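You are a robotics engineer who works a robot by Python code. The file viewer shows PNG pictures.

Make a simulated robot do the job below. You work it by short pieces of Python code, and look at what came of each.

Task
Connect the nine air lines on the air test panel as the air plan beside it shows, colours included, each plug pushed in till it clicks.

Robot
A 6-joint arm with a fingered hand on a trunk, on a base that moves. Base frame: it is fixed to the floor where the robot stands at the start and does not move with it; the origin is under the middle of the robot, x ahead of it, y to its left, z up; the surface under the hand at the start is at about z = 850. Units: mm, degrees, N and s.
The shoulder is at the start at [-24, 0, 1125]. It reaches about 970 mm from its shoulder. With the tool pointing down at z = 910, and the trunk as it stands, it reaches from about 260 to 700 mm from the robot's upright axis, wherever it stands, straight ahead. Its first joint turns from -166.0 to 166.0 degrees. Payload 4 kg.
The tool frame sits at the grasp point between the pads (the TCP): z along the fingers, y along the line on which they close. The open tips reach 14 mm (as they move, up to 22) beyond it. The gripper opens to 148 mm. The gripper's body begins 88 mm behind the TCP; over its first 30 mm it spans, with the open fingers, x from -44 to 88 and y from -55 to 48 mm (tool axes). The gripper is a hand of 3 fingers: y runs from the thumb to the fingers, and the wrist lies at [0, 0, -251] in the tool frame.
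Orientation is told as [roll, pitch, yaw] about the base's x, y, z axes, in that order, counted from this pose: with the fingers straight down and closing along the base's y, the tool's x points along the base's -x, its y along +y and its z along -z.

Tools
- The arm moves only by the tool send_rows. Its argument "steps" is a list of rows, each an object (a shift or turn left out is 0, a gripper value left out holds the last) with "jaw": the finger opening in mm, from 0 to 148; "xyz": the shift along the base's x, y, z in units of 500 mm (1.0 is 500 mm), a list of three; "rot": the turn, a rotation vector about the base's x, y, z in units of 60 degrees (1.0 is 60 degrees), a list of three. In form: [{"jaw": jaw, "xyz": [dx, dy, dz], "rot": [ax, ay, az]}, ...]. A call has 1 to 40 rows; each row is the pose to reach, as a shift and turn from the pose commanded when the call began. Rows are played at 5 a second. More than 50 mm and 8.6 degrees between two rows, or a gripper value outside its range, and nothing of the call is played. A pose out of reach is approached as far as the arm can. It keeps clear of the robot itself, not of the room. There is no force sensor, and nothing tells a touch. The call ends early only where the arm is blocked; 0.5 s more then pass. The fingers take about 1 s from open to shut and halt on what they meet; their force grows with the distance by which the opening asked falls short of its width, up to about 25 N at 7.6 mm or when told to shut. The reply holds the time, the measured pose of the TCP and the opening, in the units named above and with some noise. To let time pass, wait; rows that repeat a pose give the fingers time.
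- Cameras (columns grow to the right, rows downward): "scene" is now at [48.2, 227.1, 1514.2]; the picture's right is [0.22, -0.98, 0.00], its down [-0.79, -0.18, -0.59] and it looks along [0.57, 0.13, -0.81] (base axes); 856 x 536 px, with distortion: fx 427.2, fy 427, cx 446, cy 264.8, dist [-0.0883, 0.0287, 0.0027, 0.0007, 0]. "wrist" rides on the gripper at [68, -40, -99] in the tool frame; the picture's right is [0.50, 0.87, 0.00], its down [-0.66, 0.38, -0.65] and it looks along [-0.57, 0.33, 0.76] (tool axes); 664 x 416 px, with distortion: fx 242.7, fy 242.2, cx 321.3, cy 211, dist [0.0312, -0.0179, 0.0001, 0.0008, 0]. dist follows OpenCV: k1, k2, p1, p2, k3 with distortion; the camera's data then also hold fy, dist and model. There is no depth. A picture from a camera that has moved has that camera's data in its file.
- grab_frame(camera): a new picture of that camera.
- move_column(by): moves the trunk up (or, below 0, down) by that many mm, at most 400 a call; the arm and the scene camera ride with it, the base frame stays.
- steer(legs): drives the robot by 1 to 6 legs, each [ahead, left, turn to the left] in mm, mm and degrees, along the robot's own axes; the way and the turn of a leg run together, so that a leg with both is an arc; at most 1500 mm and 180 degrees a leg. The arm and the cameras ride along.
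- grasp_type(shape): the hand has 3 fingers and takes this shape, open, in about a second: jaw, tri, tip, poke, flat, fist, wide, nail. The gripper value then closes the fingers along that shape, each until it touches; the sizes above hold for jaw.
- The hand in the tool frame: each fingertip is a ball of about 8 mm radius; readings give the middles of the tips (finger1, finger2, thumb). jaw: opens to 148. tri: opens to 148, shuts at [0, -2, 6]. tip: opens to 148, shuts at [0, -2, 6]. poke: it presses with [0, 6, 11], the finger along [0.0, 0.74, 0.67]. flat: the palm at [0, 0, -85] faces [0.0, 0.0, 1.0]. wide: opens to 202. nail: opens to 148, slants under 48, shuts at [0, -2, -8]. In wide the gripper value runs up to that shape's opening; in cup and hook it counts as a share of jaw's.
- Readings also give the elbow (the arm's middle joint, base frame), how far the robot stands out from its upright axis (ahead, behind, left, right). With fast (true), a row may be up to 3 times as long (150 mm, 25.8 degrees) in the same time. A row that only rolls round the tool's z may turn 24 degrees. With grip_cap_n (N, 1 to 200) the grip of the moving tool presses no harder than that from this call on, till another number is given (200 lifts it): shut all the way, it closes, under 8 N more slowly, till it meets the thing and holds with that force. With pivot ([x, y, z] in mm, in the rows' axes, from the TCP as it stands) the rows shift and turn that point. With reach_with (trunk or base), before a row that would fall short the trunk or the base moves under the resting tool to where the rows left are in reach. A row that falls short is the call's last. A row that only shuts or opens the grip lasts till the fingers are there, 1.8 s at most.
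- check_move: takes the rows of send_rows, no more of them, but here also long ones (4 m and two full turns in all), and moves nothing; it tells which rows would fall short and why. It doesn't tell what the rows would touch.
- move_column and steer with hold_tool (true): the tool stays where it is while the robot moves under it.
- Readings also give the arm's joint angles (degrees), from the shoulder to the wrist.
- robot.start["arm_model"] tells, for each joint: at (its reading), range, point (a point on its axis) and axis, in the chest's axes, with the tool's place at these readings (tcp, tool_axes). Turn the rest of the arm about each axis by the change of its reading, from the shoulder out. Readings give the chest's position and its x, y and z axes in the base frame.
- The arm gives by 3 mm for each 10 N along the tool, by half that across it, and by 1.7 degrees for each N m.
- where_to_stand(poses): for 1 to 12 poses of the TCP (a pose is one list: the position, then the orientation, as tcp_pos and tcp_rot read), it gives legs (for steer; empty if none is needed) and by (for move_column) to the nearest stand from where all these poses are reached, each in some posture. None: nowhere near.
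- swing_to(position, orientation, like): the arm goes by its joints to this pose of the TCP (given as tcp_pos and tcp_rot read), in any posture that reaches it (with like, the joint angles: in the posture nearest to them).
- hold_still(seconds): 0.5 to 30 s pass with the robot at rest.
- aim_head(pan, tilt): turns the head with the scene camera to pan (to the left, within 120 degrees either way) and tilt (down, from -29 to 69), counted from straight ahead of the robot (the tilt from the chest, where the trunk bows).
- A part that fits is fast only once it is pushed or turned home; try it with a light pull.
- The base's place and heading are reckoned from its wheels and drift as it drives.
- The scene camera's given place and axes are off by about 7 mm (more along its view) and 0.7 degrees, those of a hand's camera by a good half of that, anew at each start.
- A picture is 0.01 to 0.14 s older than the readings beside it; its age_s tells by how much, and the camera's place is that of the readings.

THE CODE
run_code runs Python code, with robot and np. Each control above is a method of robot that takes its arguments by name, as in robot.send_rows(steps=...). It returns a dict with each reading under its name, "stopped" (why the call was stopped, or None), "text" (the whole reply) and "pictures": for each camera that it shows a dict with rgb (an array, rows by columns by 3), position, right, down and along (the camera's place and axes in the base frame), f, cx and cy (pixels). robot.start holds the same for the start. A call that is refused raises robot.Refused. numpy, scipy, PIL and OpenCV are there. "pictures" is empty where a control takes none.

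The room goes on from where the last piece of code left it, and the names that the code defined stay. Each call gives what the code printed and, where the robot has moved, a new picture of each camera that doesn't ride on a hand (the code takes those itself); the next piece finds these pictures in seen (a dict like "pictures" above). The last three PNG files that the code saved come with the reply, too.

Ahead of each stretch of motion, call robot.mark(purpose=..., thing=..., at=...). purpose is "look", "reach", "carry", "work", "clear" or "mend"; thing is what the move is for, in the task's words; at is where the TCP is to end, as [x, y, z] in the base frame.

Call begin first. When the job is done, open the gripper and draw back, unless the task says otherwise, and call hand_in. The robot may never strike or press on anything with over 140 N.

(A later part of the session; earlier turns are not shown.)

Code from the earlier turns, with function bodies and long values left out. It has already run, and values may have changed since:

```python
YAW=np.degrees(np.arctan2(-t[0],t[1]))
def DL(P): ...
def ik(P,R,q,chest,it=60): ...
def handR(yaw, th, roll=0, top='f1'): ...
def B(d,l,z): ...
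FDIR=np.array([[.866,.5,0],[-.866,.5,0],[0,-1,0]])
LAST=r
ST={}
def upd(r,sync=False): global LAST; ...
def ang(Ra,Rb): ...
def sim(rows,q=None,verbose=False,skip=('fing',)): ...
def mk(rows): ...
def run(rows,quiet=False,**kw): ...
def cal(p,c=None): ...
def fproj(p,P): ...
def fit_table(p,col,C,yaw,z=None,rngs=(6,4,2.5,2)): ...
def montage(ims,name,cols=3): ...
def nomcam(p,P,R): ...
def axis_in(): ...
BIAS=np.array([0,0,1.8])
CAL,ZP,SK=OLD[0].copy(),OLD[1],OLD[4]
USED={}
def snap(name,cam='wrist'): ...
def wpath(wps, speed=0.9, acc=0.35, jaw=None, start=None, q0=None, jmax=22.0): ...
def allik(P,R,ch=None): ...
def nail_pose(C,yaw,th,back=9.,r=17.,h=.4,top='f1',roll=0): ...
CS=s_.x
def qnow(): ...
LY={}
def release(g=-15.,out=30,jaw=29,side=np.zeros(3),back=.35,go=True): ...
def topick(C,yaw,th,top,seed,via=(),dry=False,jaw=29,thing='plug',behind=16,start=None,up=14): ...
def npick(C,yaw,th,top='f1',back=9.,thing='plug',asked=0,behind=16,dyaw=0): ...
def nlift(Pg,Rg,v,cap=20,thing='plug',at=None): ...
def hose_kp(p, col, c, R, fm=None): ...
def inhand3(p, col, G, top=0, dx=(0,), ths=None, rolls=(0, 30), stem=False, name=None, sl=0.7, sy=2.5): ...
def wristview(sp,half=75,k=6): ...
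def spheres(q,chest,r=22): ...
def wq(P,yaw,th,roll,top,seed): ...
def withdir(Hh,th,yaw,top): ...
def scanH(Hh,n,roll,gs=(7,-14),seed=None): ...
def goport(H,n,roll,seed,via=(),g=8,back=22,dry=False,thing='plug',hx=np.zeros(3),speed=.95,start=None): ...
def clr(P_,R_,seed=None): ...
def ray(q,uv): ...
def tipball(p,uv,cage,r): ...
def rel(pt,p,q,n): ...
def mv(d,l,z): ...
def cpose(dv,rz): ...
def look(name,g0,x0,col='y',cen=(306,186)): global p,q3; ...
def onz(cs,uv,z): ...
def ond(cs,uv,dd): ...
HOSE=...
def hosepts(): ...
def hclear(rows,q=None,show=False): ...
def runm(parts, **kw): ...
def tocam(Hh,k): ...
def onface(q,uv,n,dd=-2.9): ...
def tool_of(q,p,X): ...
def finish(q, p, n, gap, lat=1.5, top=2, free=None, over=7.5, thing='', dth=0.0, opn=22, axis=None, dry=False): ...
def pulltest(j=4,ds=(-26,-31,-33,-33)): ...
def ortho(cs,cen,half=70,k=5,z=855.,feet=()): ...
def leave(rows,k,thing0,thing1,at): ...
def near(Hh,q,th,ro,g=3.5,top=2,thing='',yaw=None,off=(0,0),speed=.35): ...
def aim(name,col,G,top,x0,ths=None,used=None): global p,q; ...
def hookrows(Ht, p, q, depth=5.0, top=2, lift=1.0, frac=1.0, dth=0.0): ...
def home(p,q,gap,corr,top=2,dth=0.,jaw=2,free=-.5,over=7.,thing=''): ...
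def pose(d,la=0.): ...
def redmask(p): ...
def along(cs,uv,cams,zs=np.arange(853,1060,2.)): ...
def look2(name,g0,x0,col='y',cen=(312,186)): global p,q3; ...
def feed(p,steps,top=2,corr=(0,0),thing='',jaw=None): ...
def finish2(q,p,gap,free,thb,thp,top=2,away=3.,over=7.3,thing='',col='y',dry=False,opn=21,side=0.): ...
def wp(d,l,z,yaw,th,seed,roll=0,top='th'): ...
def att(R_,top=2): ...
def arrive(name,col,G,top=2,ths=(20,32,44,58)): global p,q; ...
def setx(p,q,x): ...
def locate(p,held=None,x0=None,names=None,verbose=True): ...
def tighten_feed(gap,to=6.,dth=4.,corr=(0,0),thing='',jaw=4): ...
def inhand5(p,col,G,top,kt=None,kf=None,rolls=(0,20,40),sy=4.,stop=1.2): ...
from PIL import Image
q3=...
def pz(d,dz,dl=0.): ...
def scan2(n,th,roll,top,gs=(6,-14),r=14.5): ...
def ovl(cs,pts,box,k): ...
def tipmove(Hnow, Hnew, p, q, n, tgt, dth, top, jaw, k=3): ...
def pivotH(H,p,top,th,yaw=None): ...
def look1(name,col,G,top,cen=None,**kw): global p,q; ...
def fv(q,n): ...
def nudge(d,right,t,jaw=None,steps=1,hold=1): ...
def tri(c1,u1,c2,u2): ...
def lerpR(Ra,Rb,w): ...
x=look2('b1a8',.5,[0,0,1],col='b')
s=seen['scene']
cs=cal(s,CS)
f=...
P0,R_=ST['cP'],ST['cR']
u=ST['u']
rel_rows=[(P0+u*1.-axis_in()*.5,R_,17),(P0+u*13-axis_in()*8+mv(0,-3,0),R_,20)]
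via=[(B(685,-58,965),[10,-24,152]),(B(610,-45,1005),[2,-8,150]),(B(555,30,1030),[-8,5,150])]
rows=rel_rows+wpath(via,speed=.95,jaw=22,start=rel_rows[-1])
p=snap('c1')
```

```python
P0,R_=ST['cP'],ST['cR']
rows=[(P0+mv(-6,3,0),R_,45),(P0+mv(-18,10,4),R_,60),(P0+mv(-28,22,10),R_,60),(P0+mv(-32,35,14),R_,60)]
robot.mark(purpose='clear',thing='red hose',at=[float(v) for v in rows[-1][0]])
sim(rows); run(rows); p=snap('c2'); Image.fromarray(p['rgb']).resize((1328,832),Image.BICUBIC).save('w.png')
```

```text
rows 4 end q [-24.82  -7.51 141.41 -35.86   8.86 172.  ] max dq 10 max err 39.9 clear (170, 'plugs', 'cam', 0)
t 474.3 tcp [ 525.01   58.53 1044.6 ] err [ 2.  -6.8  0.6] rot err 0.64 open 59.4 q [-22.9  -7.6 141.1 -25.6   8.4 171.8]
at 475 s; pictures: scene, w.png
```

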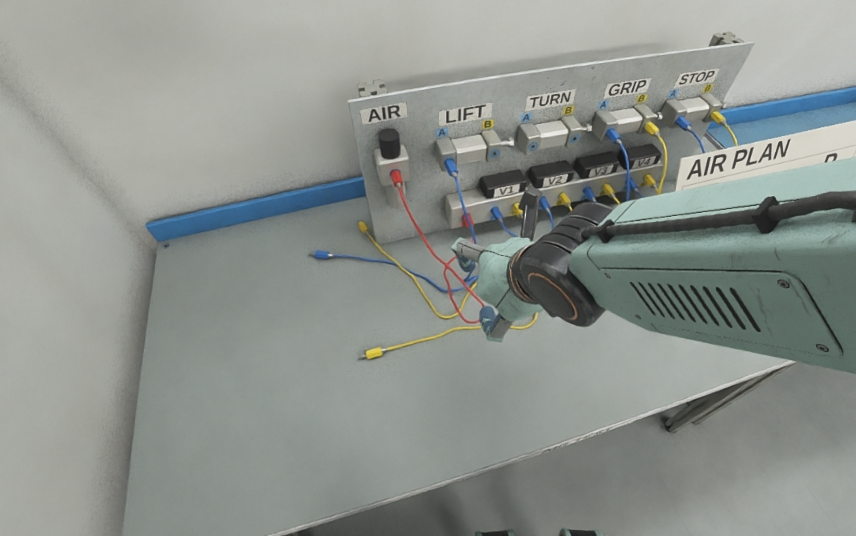

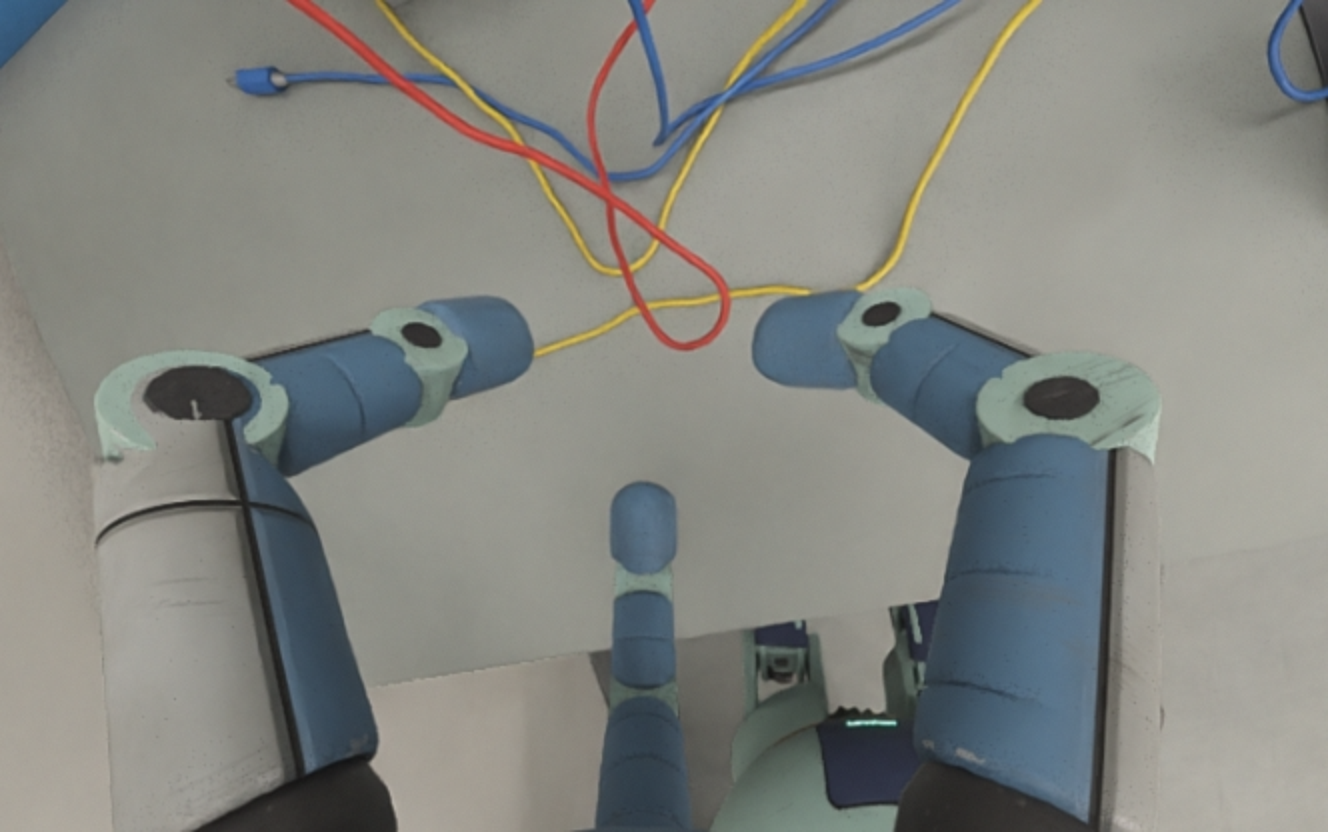

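```python
print(BIAS,DL(BIAS))
s=seen['scene']; cs=cal(s,CS)
Image.fromarray(s['rgb'][170:370,340:560]).resize((1320,1200),Image.BICUBIC).save('a.png')
print([DL(r_[0]) for r_ in rows], DL(ST['P']))
```

```text
[0.  0.  1.8] [0.  0.  1.8]
[array([ 549.  ,   33.06, 1030.  ]), array([ 537.  ,   40.19, 1034.  ]), array([ 527.  ,   52.29, 1040.  ]), array([ 523.  ,   65.34, 1044.  ])] [ 525.01   58.53 1044.6 ]
at 475 s; pictures: a.png
```

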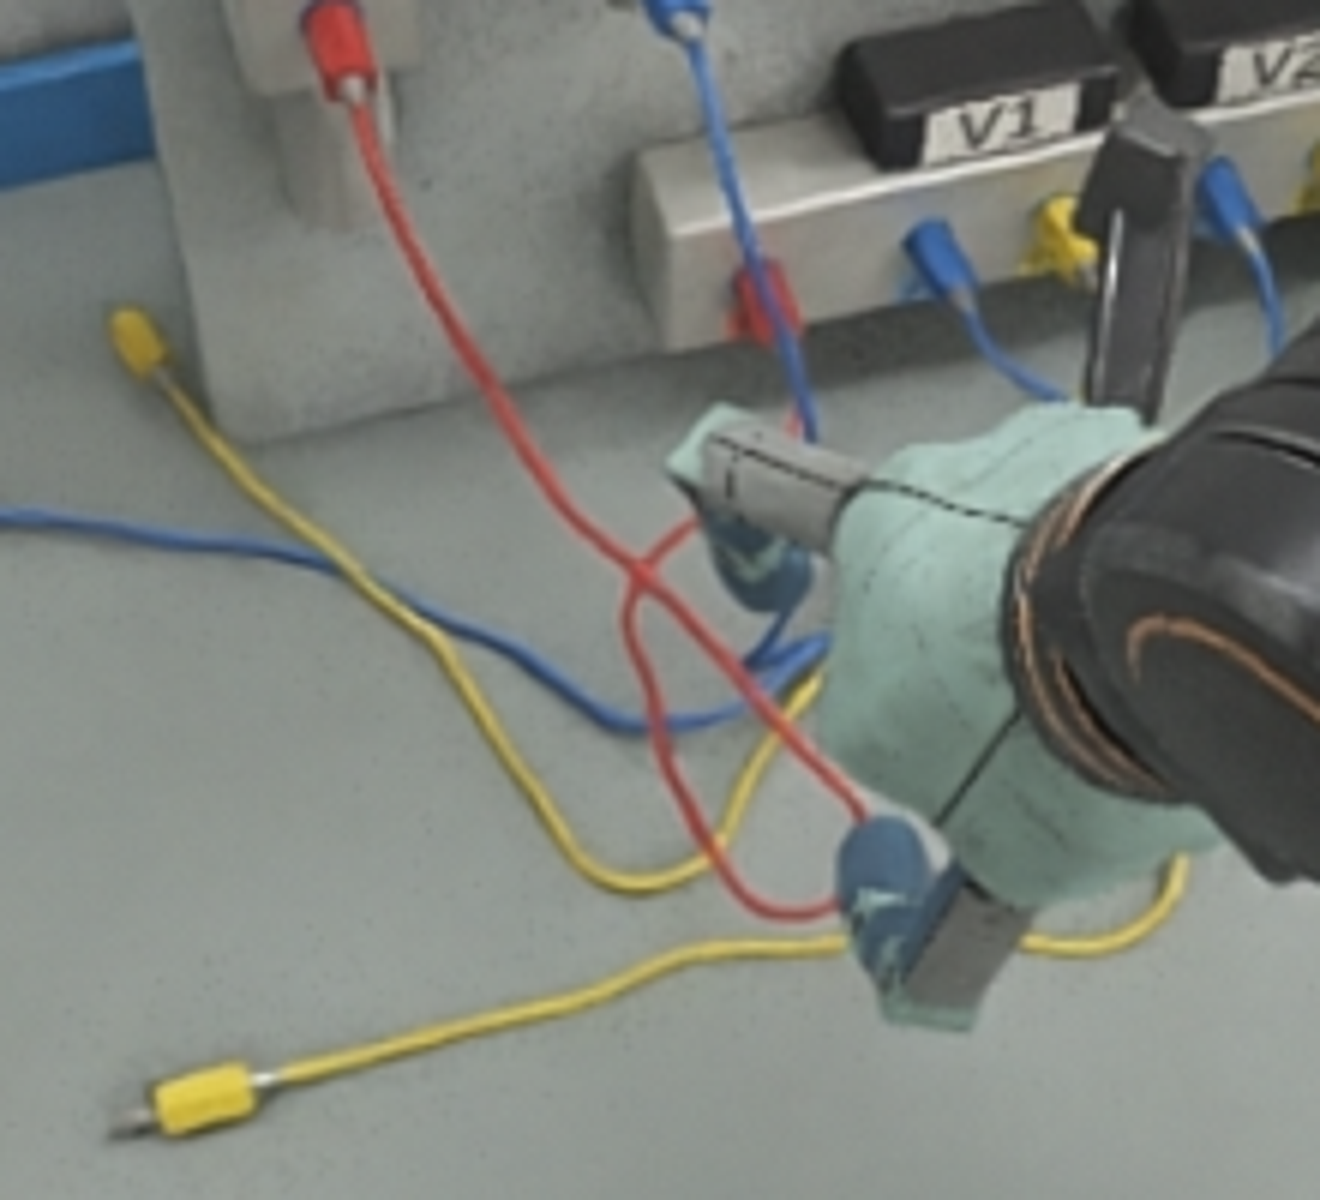

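```python
qw=nomcam(p,p['P'],p['R'])
def curve3d(c1,pl1,c2,pl2):
    pl2=np.array(pl2,float); D=np.vstack([np.linspace(a,b,20) for a,b in zip(pl2[:-1],pl2[1:])]); out=[]
    for uv in pl1:
        zs=np.arange(853,1075,1.); X=np.array([onz(c1,uv,z) for z in zs]); pr=fproj(c2,X); e=np.linalg.norm(pr[:,None]-D[None],axis=2).min(1); i=e.argmin(); out.append(list(DL(X[i]).round())+[round(e[i],1)])
    return out
sc=lambda L:[(340+x/6-.5,170+y/6-.5) for x,y in L]; wr=lambda L:[(x/2-.25,y/2-.25) for x,y in L]
print(curve3d(qw,wr([(300,5),(400,85),(480,135),(560,168),(650,225),(718,278)]),cs,sc([(355,105),(400,235),(490,385),(560,505),(645,580),(760,705),(860,810)])))
print(curve3d(qw,wr([(690,347),(650,320),(620,255),(605,180),(592,110),(620,45)]),cs,sc([(835,905),(790,915),(740,890),(675,770),(650,690),(628,615),(650,560),(700,518)])))
print(curve3d(qw,wr([(637,5),(655,70),(663,135)]),cs,sc([(695,45),(745,235),(810,430),(800,590),(750,665)])))
```

```text
[[np.float64(664.0), np.float64(123.0), np.float64(1029.0), np.float64(0.2)], [np.float64(647.0), np.float64(113.0), np.float64(1007.0), np.float64(0.4)], [np.float64(633.0), np.float64(101.0), np.float64(985.0), np.float64(0.1)], [np.float64(621.0), np.float64(83.0), np.float64(960.0), np.float64(0.6)], [np.float64(594.0), np.float64(59.0), np.float64(930.0), np.float64(0.2)], [np.float64(561.0), np.float64(37.0), np.float64(917.0), np.float64(5.0)]]
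[[np.float64(534.0), np.float64(59.0), np.float64(926.0), np.float64(2.5)], [np.float64(554.0), np.float64(77.0), np.float64(908.0), np.float64(0.2)], [np.float64(593.0), np.float64(83.0), np.float64(901.0), np.float64(0.1)], [np.float64(636.0), np.float64(81.0), np.float64(888.0), np.float64(0.3)], [np.float64(674.0), np.float64(77.0), np.float64(882.0), np.float64(0.1)], [np.float64(713.0), np.float64(55.0), np.float64(853.0), np.float64(0.4)]]
[[np.float64(648.0), np.float64(33.0), np.float64(982.0), np.float64(0.1)], [np.float64(642.0), np.float64(35.0), np.float64(952.0), np.float64(0.2)], [np.float64(650.0), np.float64(45.0), np.float64(872.0), np.float64(0.3)]]
at 475 s; pictures: none, as the robot has not moved
```

```python
HOSE['AIR']=[(722,134,1068),(695,131,1052),(664,123,1029),(647,113,1007),(633,101,985),(621,83,960),(594,59,930),(561,40,920),(534,59,922),(554,77,908),(593,83,901),(636,81,890),(674,65,890),(705,20,915),(722,9,928)]
HOSE['LA']=[(722,44,1068),(695,42,1050),(665,36,1015),(648,33,982),(642,35,952),(650,45,872)]
def hookpose(d,l,hd,th,top,h=0.):
    R_=handR(YAW+hd,th,0,top); f=FDIR[{'f1':0,'f2':1,'th':2}[top]]
    return B(d,l,852.5+8+h)-R_@(-4.3*f+[0,0,-8.3])-BIAS,R_
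for tp in ('f1','th','f2'):
  for hd in (-40,-55,-75):
    for (d_,l_) in ((672,112),(620,320)):
        P_,R_=hookpose(d_,l_,hd,28,tp); qs=allik(P_,R_); print(tp,hd,d_,[q_.round().astype(int).tolist() for q_ in qs],end=' ')
        if qs and d_==672: hclear([(P_,R_,1)],q=qs[0])
        else: print()
for tp in ('f1','th'):
    for hd in (-30,-45): print(tp,hd,[q_.round().astype(int).tolist() for q_ in allik(*nail_pose(B(715,250,ZP),YAW+hd,39,back=7.5,top=tp))])
for tp in (0,2):
    for r in (0,10,20): print(tp,r,scan2('TB',42,r,tp))
```

```text
f1 -40 672 [[-35, 40, 104, 114, -30, -4]] hoses {'LA': (47, 'fing2b', 0), 'AIR': (9, 'hand-120', 0), '2A': (25, 'fing2b', 0), 'GA': (306, 'fing4b', 0), '2B': (221, 'fing4b', 0), '1B': (22, 'fing4b', 0)}
f1 -40 620 [[-57, 48, 90, 128, -45, 0]] 
f1 -55 672 [[-36, 43, 98, 124, -39, 0]] hoses {'LA': (49, 'fing2a', 0), 'AIR': (17, 'hand-120', 0), '2A': (29, 'fing2a', 0), 'GA': (304, 'fing4a', 0), '2B': (225, 'fing2a', 0), '1B': (29, 'fing4b', 0)}
f1 -55 620 [[-57, 51, 83, 136, -54, 6]] 
f1 -75 672 [[-36, 47, 89, 136, -50, 7]] hoses {'LA': (41, 'fing2a', 0), 'AIR': (12, 'fing3a', 0), '2A': (20, 'fing2a', 0), 'GA': (298, 'fing4a', 0), '2B': (218, 'fing2a', 0), '1B': (42, 'fing3b', 0)}
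f1 -75 620 [[-56, 56, 72, 145, -65, 15]] 
th -40 672 [[-35, 40, 104, -66, 30, -64], [-35, 40, 104, 114, -30, 116]] hoses {'LA': (14, 'cam', 0), 'AIR': (-2, 'cam2', 0), '2A': (25, 'fing2a', 0), 'GA': (264, 'cam', 0), '2B': (199, 'cam', 0), '1B': (22, 'fing4a', 0)}
th -40 620 [[-57, 48, 90, -52, 45, -60], [-57, 48, 90, 128, -45, 120]] 
th -55 672 [[-36, 43, 98, -56, 39, -60], [-36, 43, 98, 124, -39, 120]] hoses {'LA': (33, 'cam', 0), 'AIR': (-5, 'cam', 0), '2A': (29, 'fing2t', 0), 'GA': (279, 'cam', 0), '2B': (212, 'cam', 0), '1B': (29, 'fing4a', 0)}
th -55 620 [[-57, 51, 83, -44, 54, -54], [-57, 51, 83, 136, -54, 126]] 
th -75 672 [[-36, 47, 89, -44, 50, -53], [-36, 47, 89, 136, -50, 127]] hoses {'LA': (41, 'fing2t', 0), 'AIR': (6, 'cam', 0), '2A': (20, 'fing2t', 0), 'GA': (298, 'fing4t', 0), '2B': (218, 'fing2t', 0), '1B': (42, 'fing3a', 0)}
th -75 620 [[-56, 56, 72, -35, 65, -45]] 
f2 -40 672 [[-35, 40, 104, -66, 30, 56], [-35, 40, 104, 114, -30, -124]] hoses {'LA': (47, 'fing2t', 0), 'AIR': (9, 'hand-120', 0), '2A': (25, 'fing2t', 0), 'GA': (306, 'fing4t', 0), '2B': (221, 'fing4t', 0), '1B': (22, 'fing4t', 0)}
f2 -40 620 [[-57, 48, 90, -52, 45, 60], [-57, 48, 90, 128, -45, -120]] 
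f2 -55 672 [[-36, 43, 98, -56, 39, 60], [-36, 43, 98, 124, -39, -120]] hoses {'LA': (49, 'fing2b', 0), 'AIR': (17, 'hand-120', 0), '2A': (29, 'fing2b', 0), 'GA': (304, 'fing4b', 0), '2B': (225, 'fing2b', 0), '1B': (29, 'fing4t', 0)}
f2 -55 620 [[-57, 51, 83, -44, 54, 66], [-57, 51, 83, 136, -54, -114]] 
f2 -75 672 [[-36, 47, 89, -44, 50, 67], [-36, 47, 89, 136, -50, -113]] hoses {'LA': (41, 'fing2b', 0), 'AIR': (12, 'fing3b', 0), '2A': (20, 'fing2b', 0), 'GA': (298, 'fing4b', 0), '2B': (218, 'fing2b', 0), '1B': (42, 'fing3t', 0)}
f2 -75 620 [[-56, 56, 72, -35, 65, 75], [-56, 56, 72, 145, -65, -105]] 
f1 -30 [[-49, 50, 90, 105, -41, 3]]
f1 -45 [[-50, 54, 80, 118, -52, 3]]
th -30 [[-49, 50, 90, -75, 41, -57], [-49, 50, 90, 105, -41, 123]]
th -45 [[-50, 54, 80, -62, 52, -57], [-50, 54, 80, 118, -52, 123]]
0 0 [([9, 19, 103, 59, 21, -15], {'cyl': (-3, 'fing1a'), 'plugs': (20, 'fing3b')}), ([9, 19, 103, -121, -20, 165], {'cyl': (-3, 'fing1a'), 'plugs': (20, 'fing3b')})]
0 10 [([5, 18, 106, 50, 10, -12], {'cyl': (-4, 'fing1a'), 'plugs': (23, 'fing3b')}), ([5, 18, 106, -130, -10, 168], {'cyl': (-4, 'fing1a'), 'plugs': (21, 'fing3b')})]
0 20 [([1, 17, 108, -59, 2, 93], {'cyl': (-5, 'fing1a')}), ([1, 17, 108, 120, -2, -87], {'cyl': (-5, 'fing1a')})]
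2 0 [([9, 19, 103, 59, 20, 105], {'cyl': (-3, 'fing1t'), 'plugs': (20, 'fing3a')})]
2 10 [([5, 18, 106, 50, 10, 108], {'cyl': (-4, 'fing1t'), 'plugs': (23, 'fing3a')})]
2 20 [([1, 17, 108, 120, -2, 34], {'cyl': (-5, 'fing1t')})]
at 475 s; pictures: none, as the robot has not moved
```

```python
for hd in (-70,-80,-90):
  for th_ in (26,32):
    P_,R_=hookpose(672,113,hd,th_,'th'); q_=ik(P_,R_,np.array([-36,47,89,136,-50,127.]),ST['ch']); print(hd,th_,q_[0].round(),round(q_[1],1),end=' '); hclear([(P_,R_,1)],q=q_[0])
Ph,Rh=hookpose(670,111,-78,27,'th')
qw=nomcam(p,p['P'],p['R'])
montage([ortho(cs,(690,140),half=70,k=5,feet=[(Ph,Rh,1,(255,0,255))]),ortho(qw,(690,140),half=70,k=5,feet=[(Ph,Rh,1,(255,0,255))])],'a.png',2)
```

```text
-70 26 [-36.  45.  91. 136. -46. 123.] 0.0 hoses {'LA': (43, 'fing2t', 0), 'AIR': (0, 'cam', 0), '2A': (23, 'fing2t', 0), 'GA': (293, 'cam', 0), '2B': (220, 'fing4t', 0), '1B': (40, 'fing3a', 0)}
-70 32 [-38.  47.  91. 129. -50. 129.] 0.0 hoses {'LA': (45, 'fing2t', 0), 'AIR': (8, 'cam', 0), '2A': (24, 'fing2t', 0), 'GA': (303, 'fing4t', 0), '2B': (222, 'fing2t', 0), '1B': (39, 'fing3a', 0)}
-80 26 [-36.  47.  86. 140. -52. 127.] 0.0 hoses {'LA': (39, 'fing4t', 0), 'AIR': (8, 'cam', 0), '2A': (18, 'fing2t', 0), 'GA': (296, 'fing4t', 0), '2B': (217, 'fing4t', 0), '1B': (44, 'fing2a', 0)}
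-80 32 [-38.  49.  85. 135. -56. 132.] 0.0 hoses {'LA': (42, 'fing2t', 0), 'AIR': (13, 'fing2t', 0), '2A': (20, 'fing2t', 0), 'GA': (301, 'fing4t', 0), '2B': (220, 'fing2t', 0), '1B': (44, 'fing2a', 0)}
-90 26 [-35.  49.  82. 145. -57. 132.] 0.0 hoses {'LA': (36, 'fing4t', 0), 'AIR': (9, 'fing3t', 0), '2A': (14, 'fing2t', 0), 'GA': (294, 'fing4t', 0), '2B': (215, 'fing4t', 0), '1B': (49, 'fing2a', 0)}
-90 32 [-37.  52.  79. 140. -62. 136.] 0.0 hoses {'LA': (40, 'fing2t', 0), 'AIR': (11, 'fing2t', 0), '2A': (16, 'fing2t', 0), 'GA': (300, 'fing4t', 0), '2B': (218, 'fing2t', 0), '1B': (49, 'fing2a', 0)}
at 475 s; pictures: a.png
```

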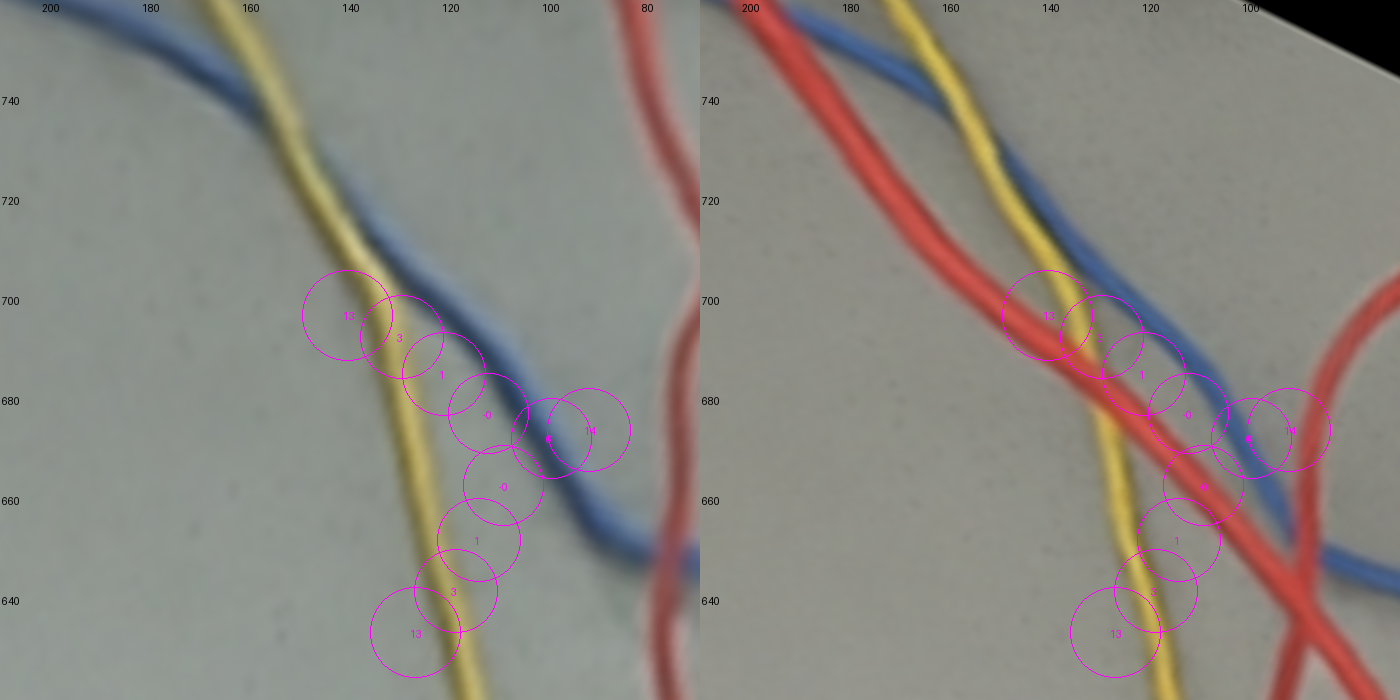

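```python
Ph,Rh=hookpose(660,110,-78,27,'th'); Pa=Ph+[0,0,16]; qa=ik(Pa,Rh,np.array([-36,47,89,138,-50,127.]),ST['ch'])[0]; print(qa)
upd_P,upd_R=ST['P']-BIAS,ST['R']
via=[(B(545,130,1045),[-5,-6,160]),(B(585,205,1010),[55,-16,148]),(B(640,205,950),[108,-32,135]),(B(658,150,900),[130,-45,129]),(Pa,qa)]
rows=wpath(via,speed=.9,jaw=1,start=(upd_P,upd_R)); rows[-1]=(Pa,Rh,1)
rows=[(a_,b_,max(1,60-15*(i+1))) for i,(a_,b_,_) in enumerate(rows)]
sim(rows,verbose=True); hclear(rows); print([att(r_[1],2) for r_ in rows[::2]])
```

```text
[-36.34  44.09  90.6  138.32 -51.28 127.49]
0 [ 528.65   73.49 1043.8 ] [-23.97  -6.92 141.77 -23.97   4.89 169.74] 0.0 4 (191, 'plugs', 'cam')
1 [ 536.97  105.35 1044.86] [-26.59  -5.57 142.62 -15.48  -1.57 164.91] 0.0 8 (188, 'plugs', 'cam')
2 [ 548.58  139.42 1044.52] [-30.75  -2.91 142.3   -0.35  -7.31 158.66] 0.0 15 (183, 'plugs', 'cam')
3 [ 557.27  163.31 1039.69] [-34.44  -0.07 140.87  12.87  -9.84 155.6 ] 0.0 13 (177, 'plugs', 'cam')
4 [ 564.62  181.69 1032.52] [-37.53   2.75 139.08  24.95 -11.48 153.43] 0.0 12 (169, 'plugs', 'cam')
5 [ 571.71  195.07 1024.4 ] [-40.01   5.46 137.12  36.38 -12.92 151.52] 0.0 11 (162, 'plugs', 'cam')
6 [ 579.18  203.14 1015.93] [-41.92   8.04 135.07  47.39 -14.55 149.57] 0.0 11 (159, 'plugs', 'cam')
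7 [ 587.69  205.   1007.48] [-43.27  10.51 132.93  58.15 -16.7  147.31] 0.0 11 (157, 'plugs', 'cam')
8 [597.94 205.   998.17] [-44.41  13.3  130.19  68.72 -19.24 144.89] 0.0 11 (154, 'plugs', 'cam')
9 [609.15 205.   987.75] [-45.41  16.44 126.72  79.13 -22.03 142.37] 0.0 10 (148, 'plugs', 'hand-92')
10 [620.45 205.   976.29] [-46.19  19.84 122.62  89.22 -25.07 139.84] 0.0 10 (138, 'plugs', 'hand-92')
11 [631.04 205.   963.71] [-46.73  23.45 117.96  98.9  -28.39 137.37] 0.0 10 (128, 'plugs', 'hand-92')
12 [640.11 204.97 949.79] [-47.03  27.23 112.83 108.13 -32.05 134.96] 0.0 9 (120, 'plugs', 'hand-92')
13 [647.11 195.87 935.12] [-46.35  30.74 108.09 115.95 -36.01 132.79] 0.0 8 (109, 'plugs', 'hand-101')
14 [652.67 178.12 920.45] [-44.7   33.94 103.77 122.44 -39.93 130.93] 0.0 6 (96, 'plugs', 'hand-101')
15 [656.94 157.24 905.37] [-42.53  37.1   99.52 128.18 -43.75 129.41] 0.0 6 (84, 'plugs', 'hand-110')
16 [659.74 135.01 889.27] [-40.02  40.31  95.3  133.34 -47.35 128.32] 0.0 5 (78, 'plugs', 'hand-120')
17 [661.29 114.37 876.18] [-37.65  42.82  92.11 136.83 -50.   127.68] 0.0 3 (69, 'reg', 'hand-110')
18 [661.58 102.57 869.26] [-36.34  44.09  90.6  138.32 -51.28 127.49] 0.0 2 (59, 'plugs', 'wrist6')
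rows 19 end q [-36.34  44.09  90.6  138.32 -51.28 127.49] max dq 15 max err 0.0 clear (59, 'plugs', 'wrist6', 18)
hoses {'LA': (35, 'fing4t', 18), 'AIR': (6, 'fing2t', 18), '2A': (14, 'fing1t', 18), 'GA': (283, 'fing2a', 0), '2B': (215, 'fing2t', 18), '1B': (38, 'fing2a', 18)}
['lean 34 head 35 roll -17', 'lean 42 head 30 roll -10', 'lean 42 head 19 roll -0', 'lean 41 head 6 roll 8', 'lean 39 head -9 roll 12', 'lean 37 head -25 roll 13', 'lean 33 head -40 roll 12', 'lean 30 head -55 roll 8', 'lean 28 head -70 roll 3', 'lean 27 head -78 roll 0']
at 475 s; pictures: none, as the robot has not moved
```

```python
robot.mark(purpose='reach',thing='yellow hose from V1 B',at=[float(v) for v in Ph])
run(rows+[rows[-1]]); print(ST['tips'].ravel()); p=snap('h0'); qw=nomcam(p,p['P'],p['R'])
montage([Image.fromarray(p['rgb']).resize((940,589)),ortho(qw,(670,130),half=60,k=5,feet=[(Ph,Rh,1,(255,0,255))])],'a.png',2)
```

```text
t 475.5 tcp [ 535.23   82.4  1044.3 ] err [-126.35  -20.17  175.04] rot err 114.06 open 31.3 q [-23.7  -6.4 141.8   5.9   2.3 140.7]
[ 21.8  11.9  -8.  -21.   11.6  -7.7  -0.2 -25.8  -7.9]
at 476 s; pictures: scene, a.png
```

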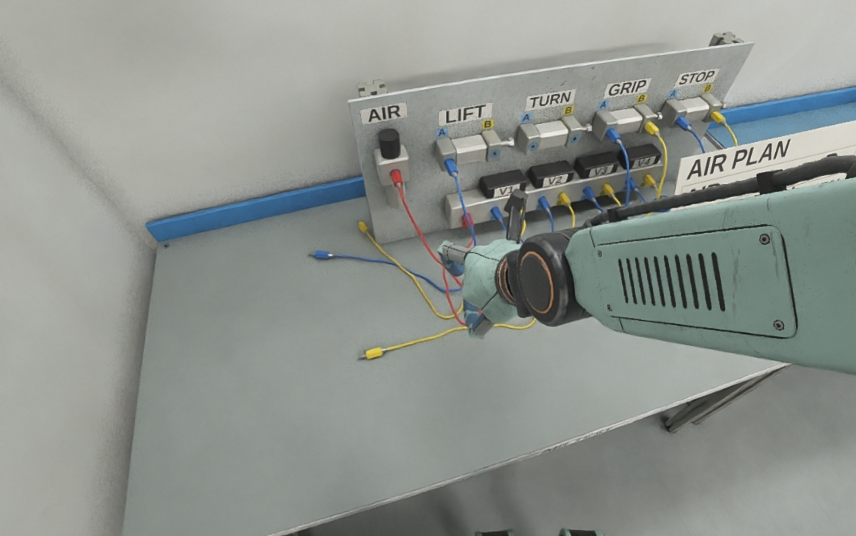

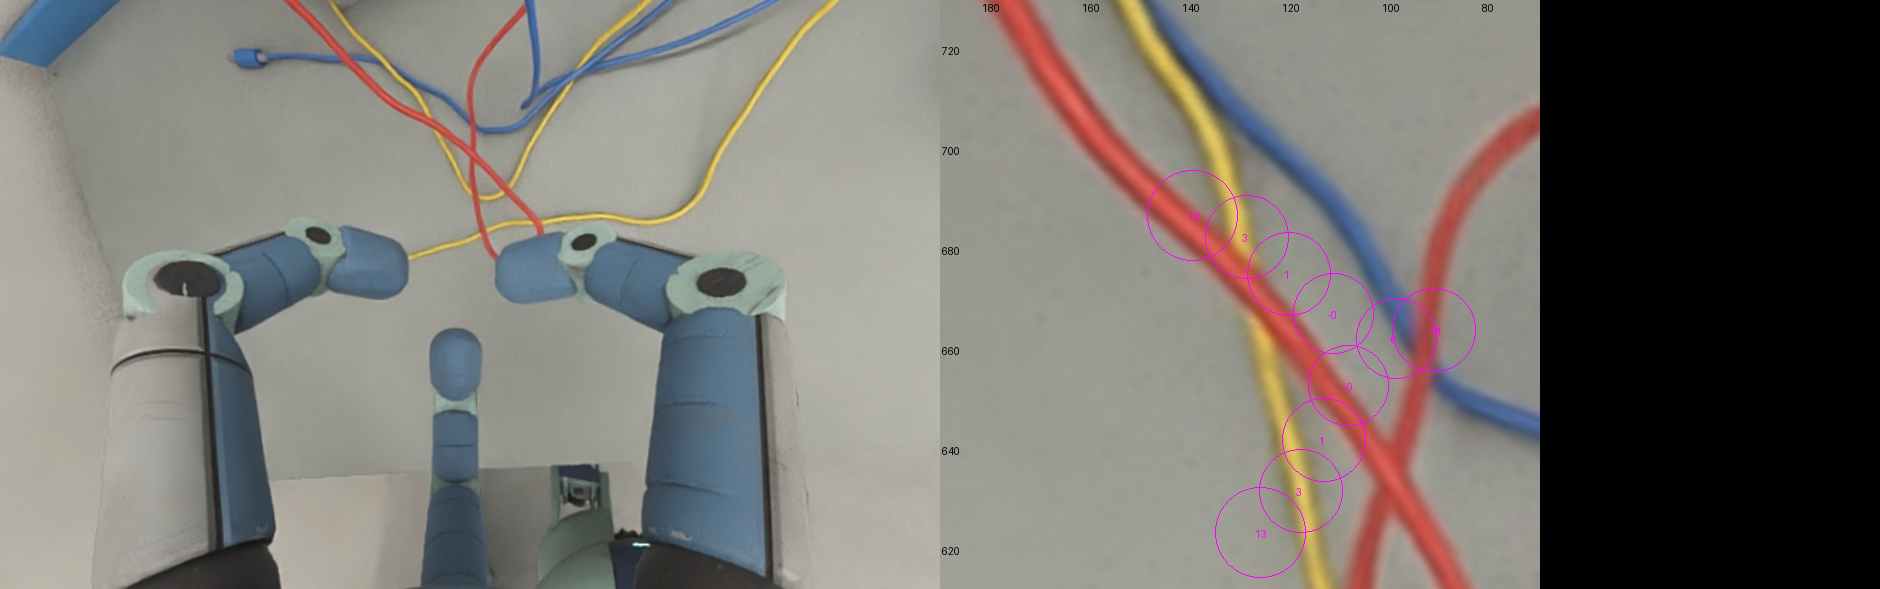

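```python
print(LAST['text']); print(LAST.keys())
```

```text
t: 475.5
tcp_pos: [488.7, 233.3, 1044.3]
tcp_rot: [-32.3, 15.8, 141.3]
opening: 31.3
shape: nail
fingertips: [[21.8, 11.9, -8.0], [-21.0, 11.6, -7.7], [-0.2, -25.8, -7.9]]
joint angles: [-23.7, -6.4, 0.0, 141.8, 5.9, 2.3, 140.7]
elbow: [145.1, 56.3, 1499.2]
out of reach, approached as far as the arm can: row 2 (row 2: the arm can't take that pose from this posture; short by 17.0 mm and 3.0 degrees)
joints allow a turn about the tool's z of: [70.0, -320.0]
trunk travel left (down, up): [-275.0, 42.0]
robot x, y, heading: [123.8, 58.1, -0.2]
stands out: [400.0, 278.0, 334.0, 260.0]
chest position: [67.7, 58.0, 1130.1]
chest axes: [[0.9912, -0.0025, -0.1322], [0.0025, 1.0, 0.0001], [0.1322, -0.0004, 0.9912]]
head pan, tilt: [0.0, 54.1]
dict_keys(['stopped', 'text', 't', 'tcp_pos', 'tcp_rot', 'opening', 'shape', 'fingertips', 'joint angles', 'elbow', 'out of reach, approached as far as the arm can', "joints allow a turn about the tool's z of", 'trunk travel left (down, up)', 'robot x, y, heading', 'stands out', 'chest position', 'chest axes', 'head pan, tilt', 'pictures'])
at 476 s; pictures: none, as the robot has not moved
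```

```python
def run(rows,quiet=False,**kw):
    for i in range(0,len(rows),40):
        part=rows[i:i+40]
        r=robot.send_rows(steps=mk(part),**kw); upd(r)
        ST['cP'],ST['cR'],ST['jaw']=part[-1][0].copy(),part[-1][1].copy(),part[-1][2]
        short=[k for k in r if k.startswith('out of reach')]
        if r['stopped'] or short:
            ST['cP']=ST['P']-BIAS; ST['cR']=ST['R'].copy(); ST['jaw']=r['opening'] if short and r['opening']>20 else ST['jaw']
            raise RuntimeError('SHORT/STOPPED '+r['text'])
    if not quiet: print('t',r['t'],'tcp',DL(ST['P']),'err',DL(ST['P']-ST['cP']),'rot err',round(ang(ST['R'],ST['cR']),2),'open',r['opening'],'q',ST['q'])
    return r
def chk(rows):
    r=robot.check_move(steps=mk(rows[:40])); print(r['text'][:400] if isinstance(r,dict) else r)
ST['cP']=ST['P']-BIAS+B(1,-.5,0); ST['cR']=ST['R'].copy(); ST['jaw']=30
via=[(B(560,130,1035),[15,-8,138]),(B(600,200,1000),[62,-19,138]),(B(642,205,948),[108,-32,134]),(B(658,150,900),[130,-45,129]),(Pa,qa)]
rows=wpath(via,speed=.9,jaw=1); rows[-1]=(Pa,Rh,1)
rows=[(a_,b_,max(1,30-10*(i+1))) for i,(a_,b_,_) in enumerate(rows)]
sim(rows,verbose=True); hclear(rows); chk(rows)
```

```text
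0 [ 543.44   96.83 1040.74] [-25.7   -4.32 141.73   7.72  -1.5  139.93] 0.0 4 (181, 'plugs', 'cam')
1 [ 558.09  126.38 1035.87] [-29.82  -0.91 141.03  13.87  -7.36 138.16] 0.0 6 (171, 'plugs', 'cam')
2 [ 571.61  154.21 1027.94] [-34.12   3.02 139.16  24.29 -11.5  137.98] 0.0 10 (162, 'plugs', 'cam')
3 [ 579.6   172.24 1021.21] [-37.19   5.78 137.32  33.96 -13.64 138.03] 0.0 10 (153, 'plugs', 'cam')
4 [ 586.12  185.45 1014.7 ] [-39.65   8.16 135.43  43.23 -15.29 138.05] 0.0 9 (147, 'plugs', 'cam')
5 [ 592.31  194.67 1008.11] [-41.62  10.38 133.46  52.14 -16.88 138.05] 0.0 9 (144, 'plugs', 'cam')
6 [ 598.88  199.66 1001.15] [-43.12  12.55 131.4   60.65 -18.68 138.04] 0.0 9 (142, 'plugs', 'cam')
7 [606.28 201.3  993.64] [-44.24  14.81 129.1   68.91 -20.74 137.9 ] 0.0 8 (141, 'plugs', 'cam')
8 [614.11 202.61 985.58] [-45.17  17.22 126.34  77.28 -22.78 137.44] 0.0 8 (141, 'plugs', 'cam')
9 [622.06 203.66 976.86] [-45.89  19.77 123.17  85.67 -24.9  136.72] 0.0 8 (137, 'plugs', 'hand-92')
10 [629.84 204.43 967.31] [-46.42  22.47 119.6   93.99 -27.19 135.82] 0.0 8 (129, 'plugs', 'hand-92')
11 [637.15 204.89 956.68] [-46.76  25.36 115.64 102.16 -29.8  134.79] 0.0 8 (123, 'plugs', 'hand-92')
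12 [643.62 204.29 944.63] [-46.89  28.48 111.31 110.05 -32.89 133.68] 0.0 8 (117, 'plugs', 'hand-92')
13 [649.06 193.46 931.64] [-46.05  31.48 107.21 116.98 -36.53 132.23] 0.0 7 (106, 'plugs', 'hand-101')
14 [653.61 175.94 918.25] [-44.45  34.4  103.22 123.06 -40.3  130.68] 0.0 6 (95, 'plugs', 'hand-110')
15 [657.22 155.74 904.18] [-42.37  37.36  99.19 128.56 -44.   129.31] 0.0 5 (83, 'plugs', 'hand-110')
16 [659.76 134.17 888.84] [-39.93  40.42  95.15 133.51 -47.47 128.32] 0.0 5 (77, 'plugs', 'hand-120')
17 [661.22 114.11 876.12] [-37.63  42.85  92.07 136.87 -50.03 127.71] 0.0 3 (69, 'reg', 'hand-110')
18 [661.58 102.57 869.26] [-36.34  44.12  90.56 138.33 -51.3  127.47] 0.0 2 (59, 'plugs', 'wrist6')
rows 19 end q [-36.34  44.12  90.56 138.33 -51.3  127.47] max dq 10 max err 0.0 clear (59, 'plugs', 'wrist6', 18)
hoses {'LA': (35, 'fing4t', 18), 'AIR': (6, 'fing2t', 18), '2A': (14, 'fing1t', 18), 'GA': (292, 'fing4t', 18), '2B': (215, 'fing2t', 18), '1B': (38, 'fing2a', 18)}
every row is in reach
fingertips at the last pose, as now bent (base frame): [[577.0, 291.0, 873.0], [612.0, 311.0, 873.0], [612.0, 269.0, 890.0]]
at 476 s; pictures: scene
```

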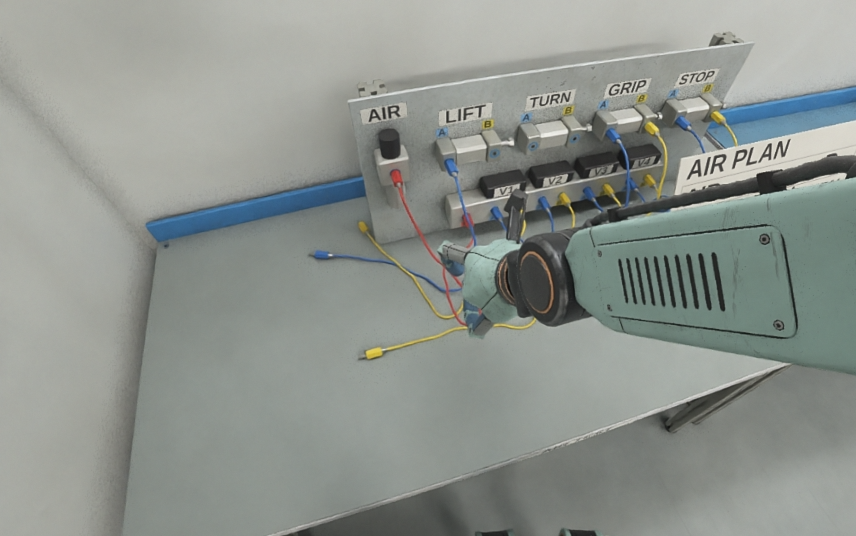

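```python
import inspect
print(len(rows)); print(DL(ST['cP']), DL(Pa), DL(Ph))
```

```text
19
[ 536.23   81.9  1042.5 ] [661.58 102.57 869.26] [661.58 102.57 853.26]
at 476 s; pictures: none, as the robot has not moved
```

```python
for r_ in rows[::2]: print(DL(r_[0]).round(0), r_[2])
robot.mark(purpose='reach',thing='yellow hose from V1 B',at=[float(v) for v in Ph])
run(rows+[rows[-1]])
p=robot.grab_frame(camera='wrist')
print(type(p), p.keys() if isinstance(p,dict) else '')
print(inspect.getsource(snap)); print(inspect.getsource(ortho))
```

```text
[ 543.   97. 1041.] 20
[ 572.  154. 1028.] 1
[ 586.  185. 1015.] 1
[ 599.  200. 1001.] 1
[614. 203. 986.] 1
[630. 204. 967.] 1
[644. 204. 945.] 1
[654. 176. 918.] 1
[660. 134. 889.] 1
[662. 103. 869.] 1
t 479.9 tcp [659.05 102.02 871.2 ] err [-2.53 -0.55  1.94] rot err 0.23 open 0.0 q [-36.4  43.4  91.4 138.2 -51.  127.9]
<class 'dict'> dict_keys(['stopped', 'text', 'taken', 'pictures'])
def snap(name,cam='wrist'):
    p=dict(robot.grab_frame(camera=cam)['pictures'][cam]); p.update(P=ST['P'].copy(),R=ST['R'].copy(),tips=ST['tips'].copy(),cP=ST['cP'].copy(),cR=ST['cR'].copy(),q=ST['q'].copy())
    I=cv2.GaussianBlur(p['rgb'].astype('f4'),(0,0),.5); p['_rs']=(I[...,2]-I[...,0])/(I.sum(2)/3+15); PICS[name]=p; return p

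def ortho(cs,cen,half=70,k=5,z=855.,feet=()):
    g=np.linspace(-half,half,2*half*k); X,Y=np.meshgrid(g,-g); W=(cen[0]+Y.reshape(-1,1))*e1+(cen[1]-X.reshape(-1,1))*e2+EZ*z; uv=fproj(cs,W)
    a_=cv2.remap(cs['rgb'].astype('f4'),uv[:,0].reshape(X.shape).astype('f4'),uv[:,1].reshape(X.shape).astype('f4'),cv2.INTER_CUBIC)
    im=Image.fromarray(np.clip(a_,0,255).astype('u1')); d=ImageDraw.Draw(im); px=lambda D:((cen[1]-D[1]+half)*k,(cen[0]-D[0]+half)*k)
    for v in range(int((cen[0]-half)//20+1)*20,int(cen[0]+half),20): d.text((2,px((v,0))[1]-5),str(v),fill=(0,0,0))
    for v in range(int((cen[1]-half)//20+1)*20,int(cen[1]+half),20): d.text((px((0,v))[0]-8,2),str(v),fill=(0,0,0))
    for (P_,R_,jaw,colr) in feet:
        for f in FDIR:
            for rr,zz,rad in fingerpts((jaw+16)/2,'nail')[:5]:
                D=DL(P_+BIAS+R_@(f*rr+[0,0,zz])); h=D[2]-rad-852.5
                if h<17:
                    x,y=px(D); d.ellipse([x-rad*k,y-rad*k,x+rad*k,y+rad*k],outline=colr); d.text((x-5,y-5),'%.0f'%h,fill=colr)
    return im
at 480 s; pictures: scene
```

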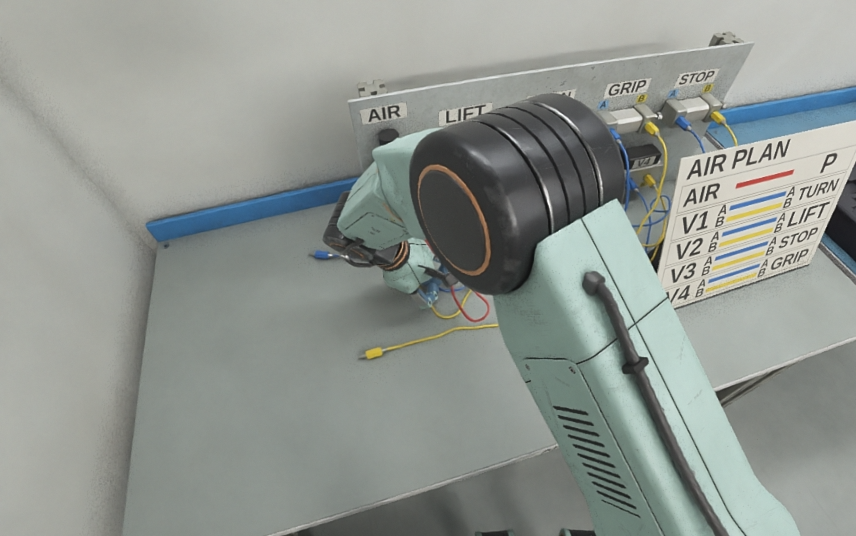

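```python
p=snap('hk0')
Image.fromarray(p['rgb']).resize((1328,832),Image.BICUBIC).save('a.png')
print(DL(p['position']), p['tips'])
```

```text
[590.6   97.36 977.7 ] [[ 5.2  3.  -8.1]
 [-6.3  3.1 -8.9]
 [ 0.3 -6.3 -8.5]]
at 480 s; pictures: a.png
```

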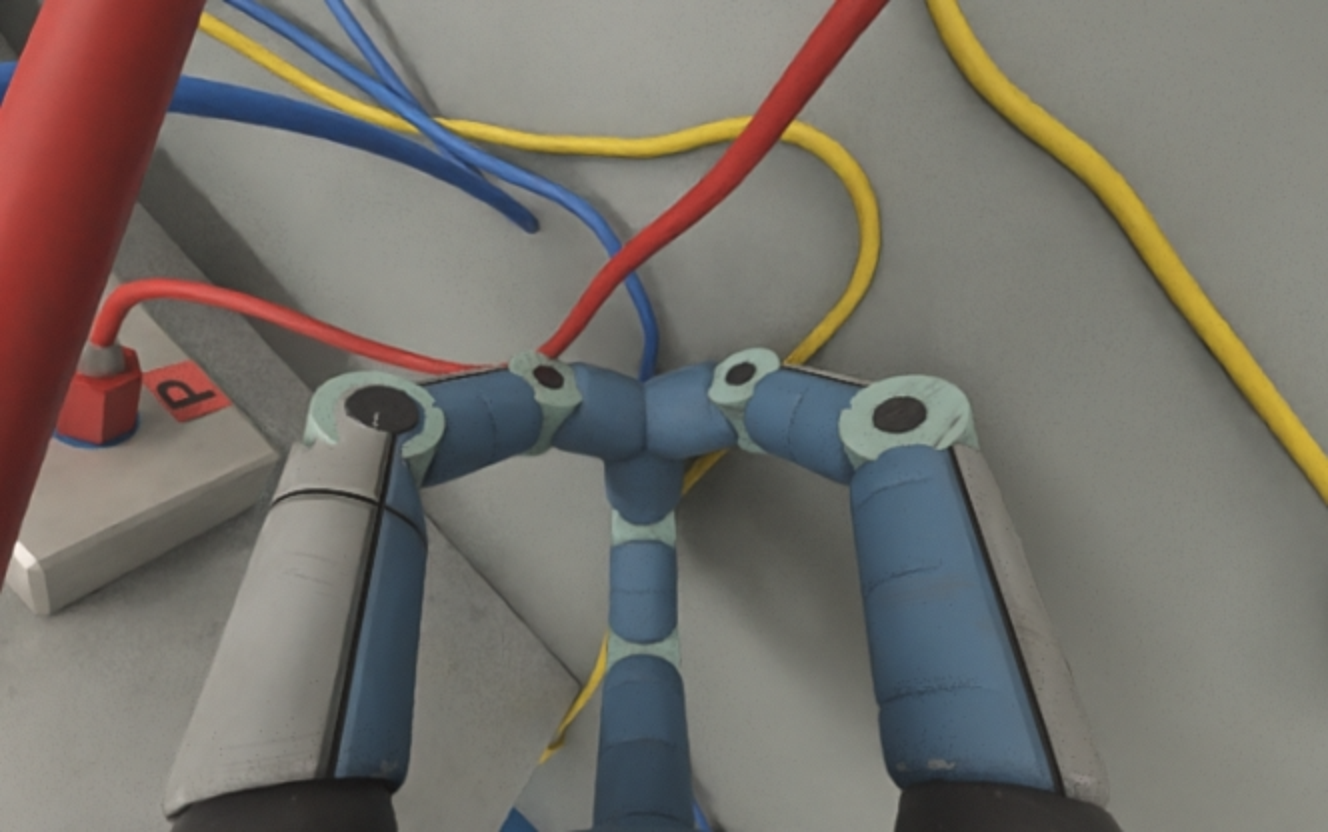

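```python
pw=cal(p)
im=ortho(pw,(670,110),90,5,feet=[(Ph,Rh,0,(255,0,255))]); 
cs=cal(seen['scene'],CS)
im2=ortho(cs,(700,160),150,3)
o=Image.new('RGB',(1800,900)); o.paste(im,(0,0)); o.paste(im2,(900,0)); o.save('a.png')
```

```text
at 480 s; pictures: a.png
```

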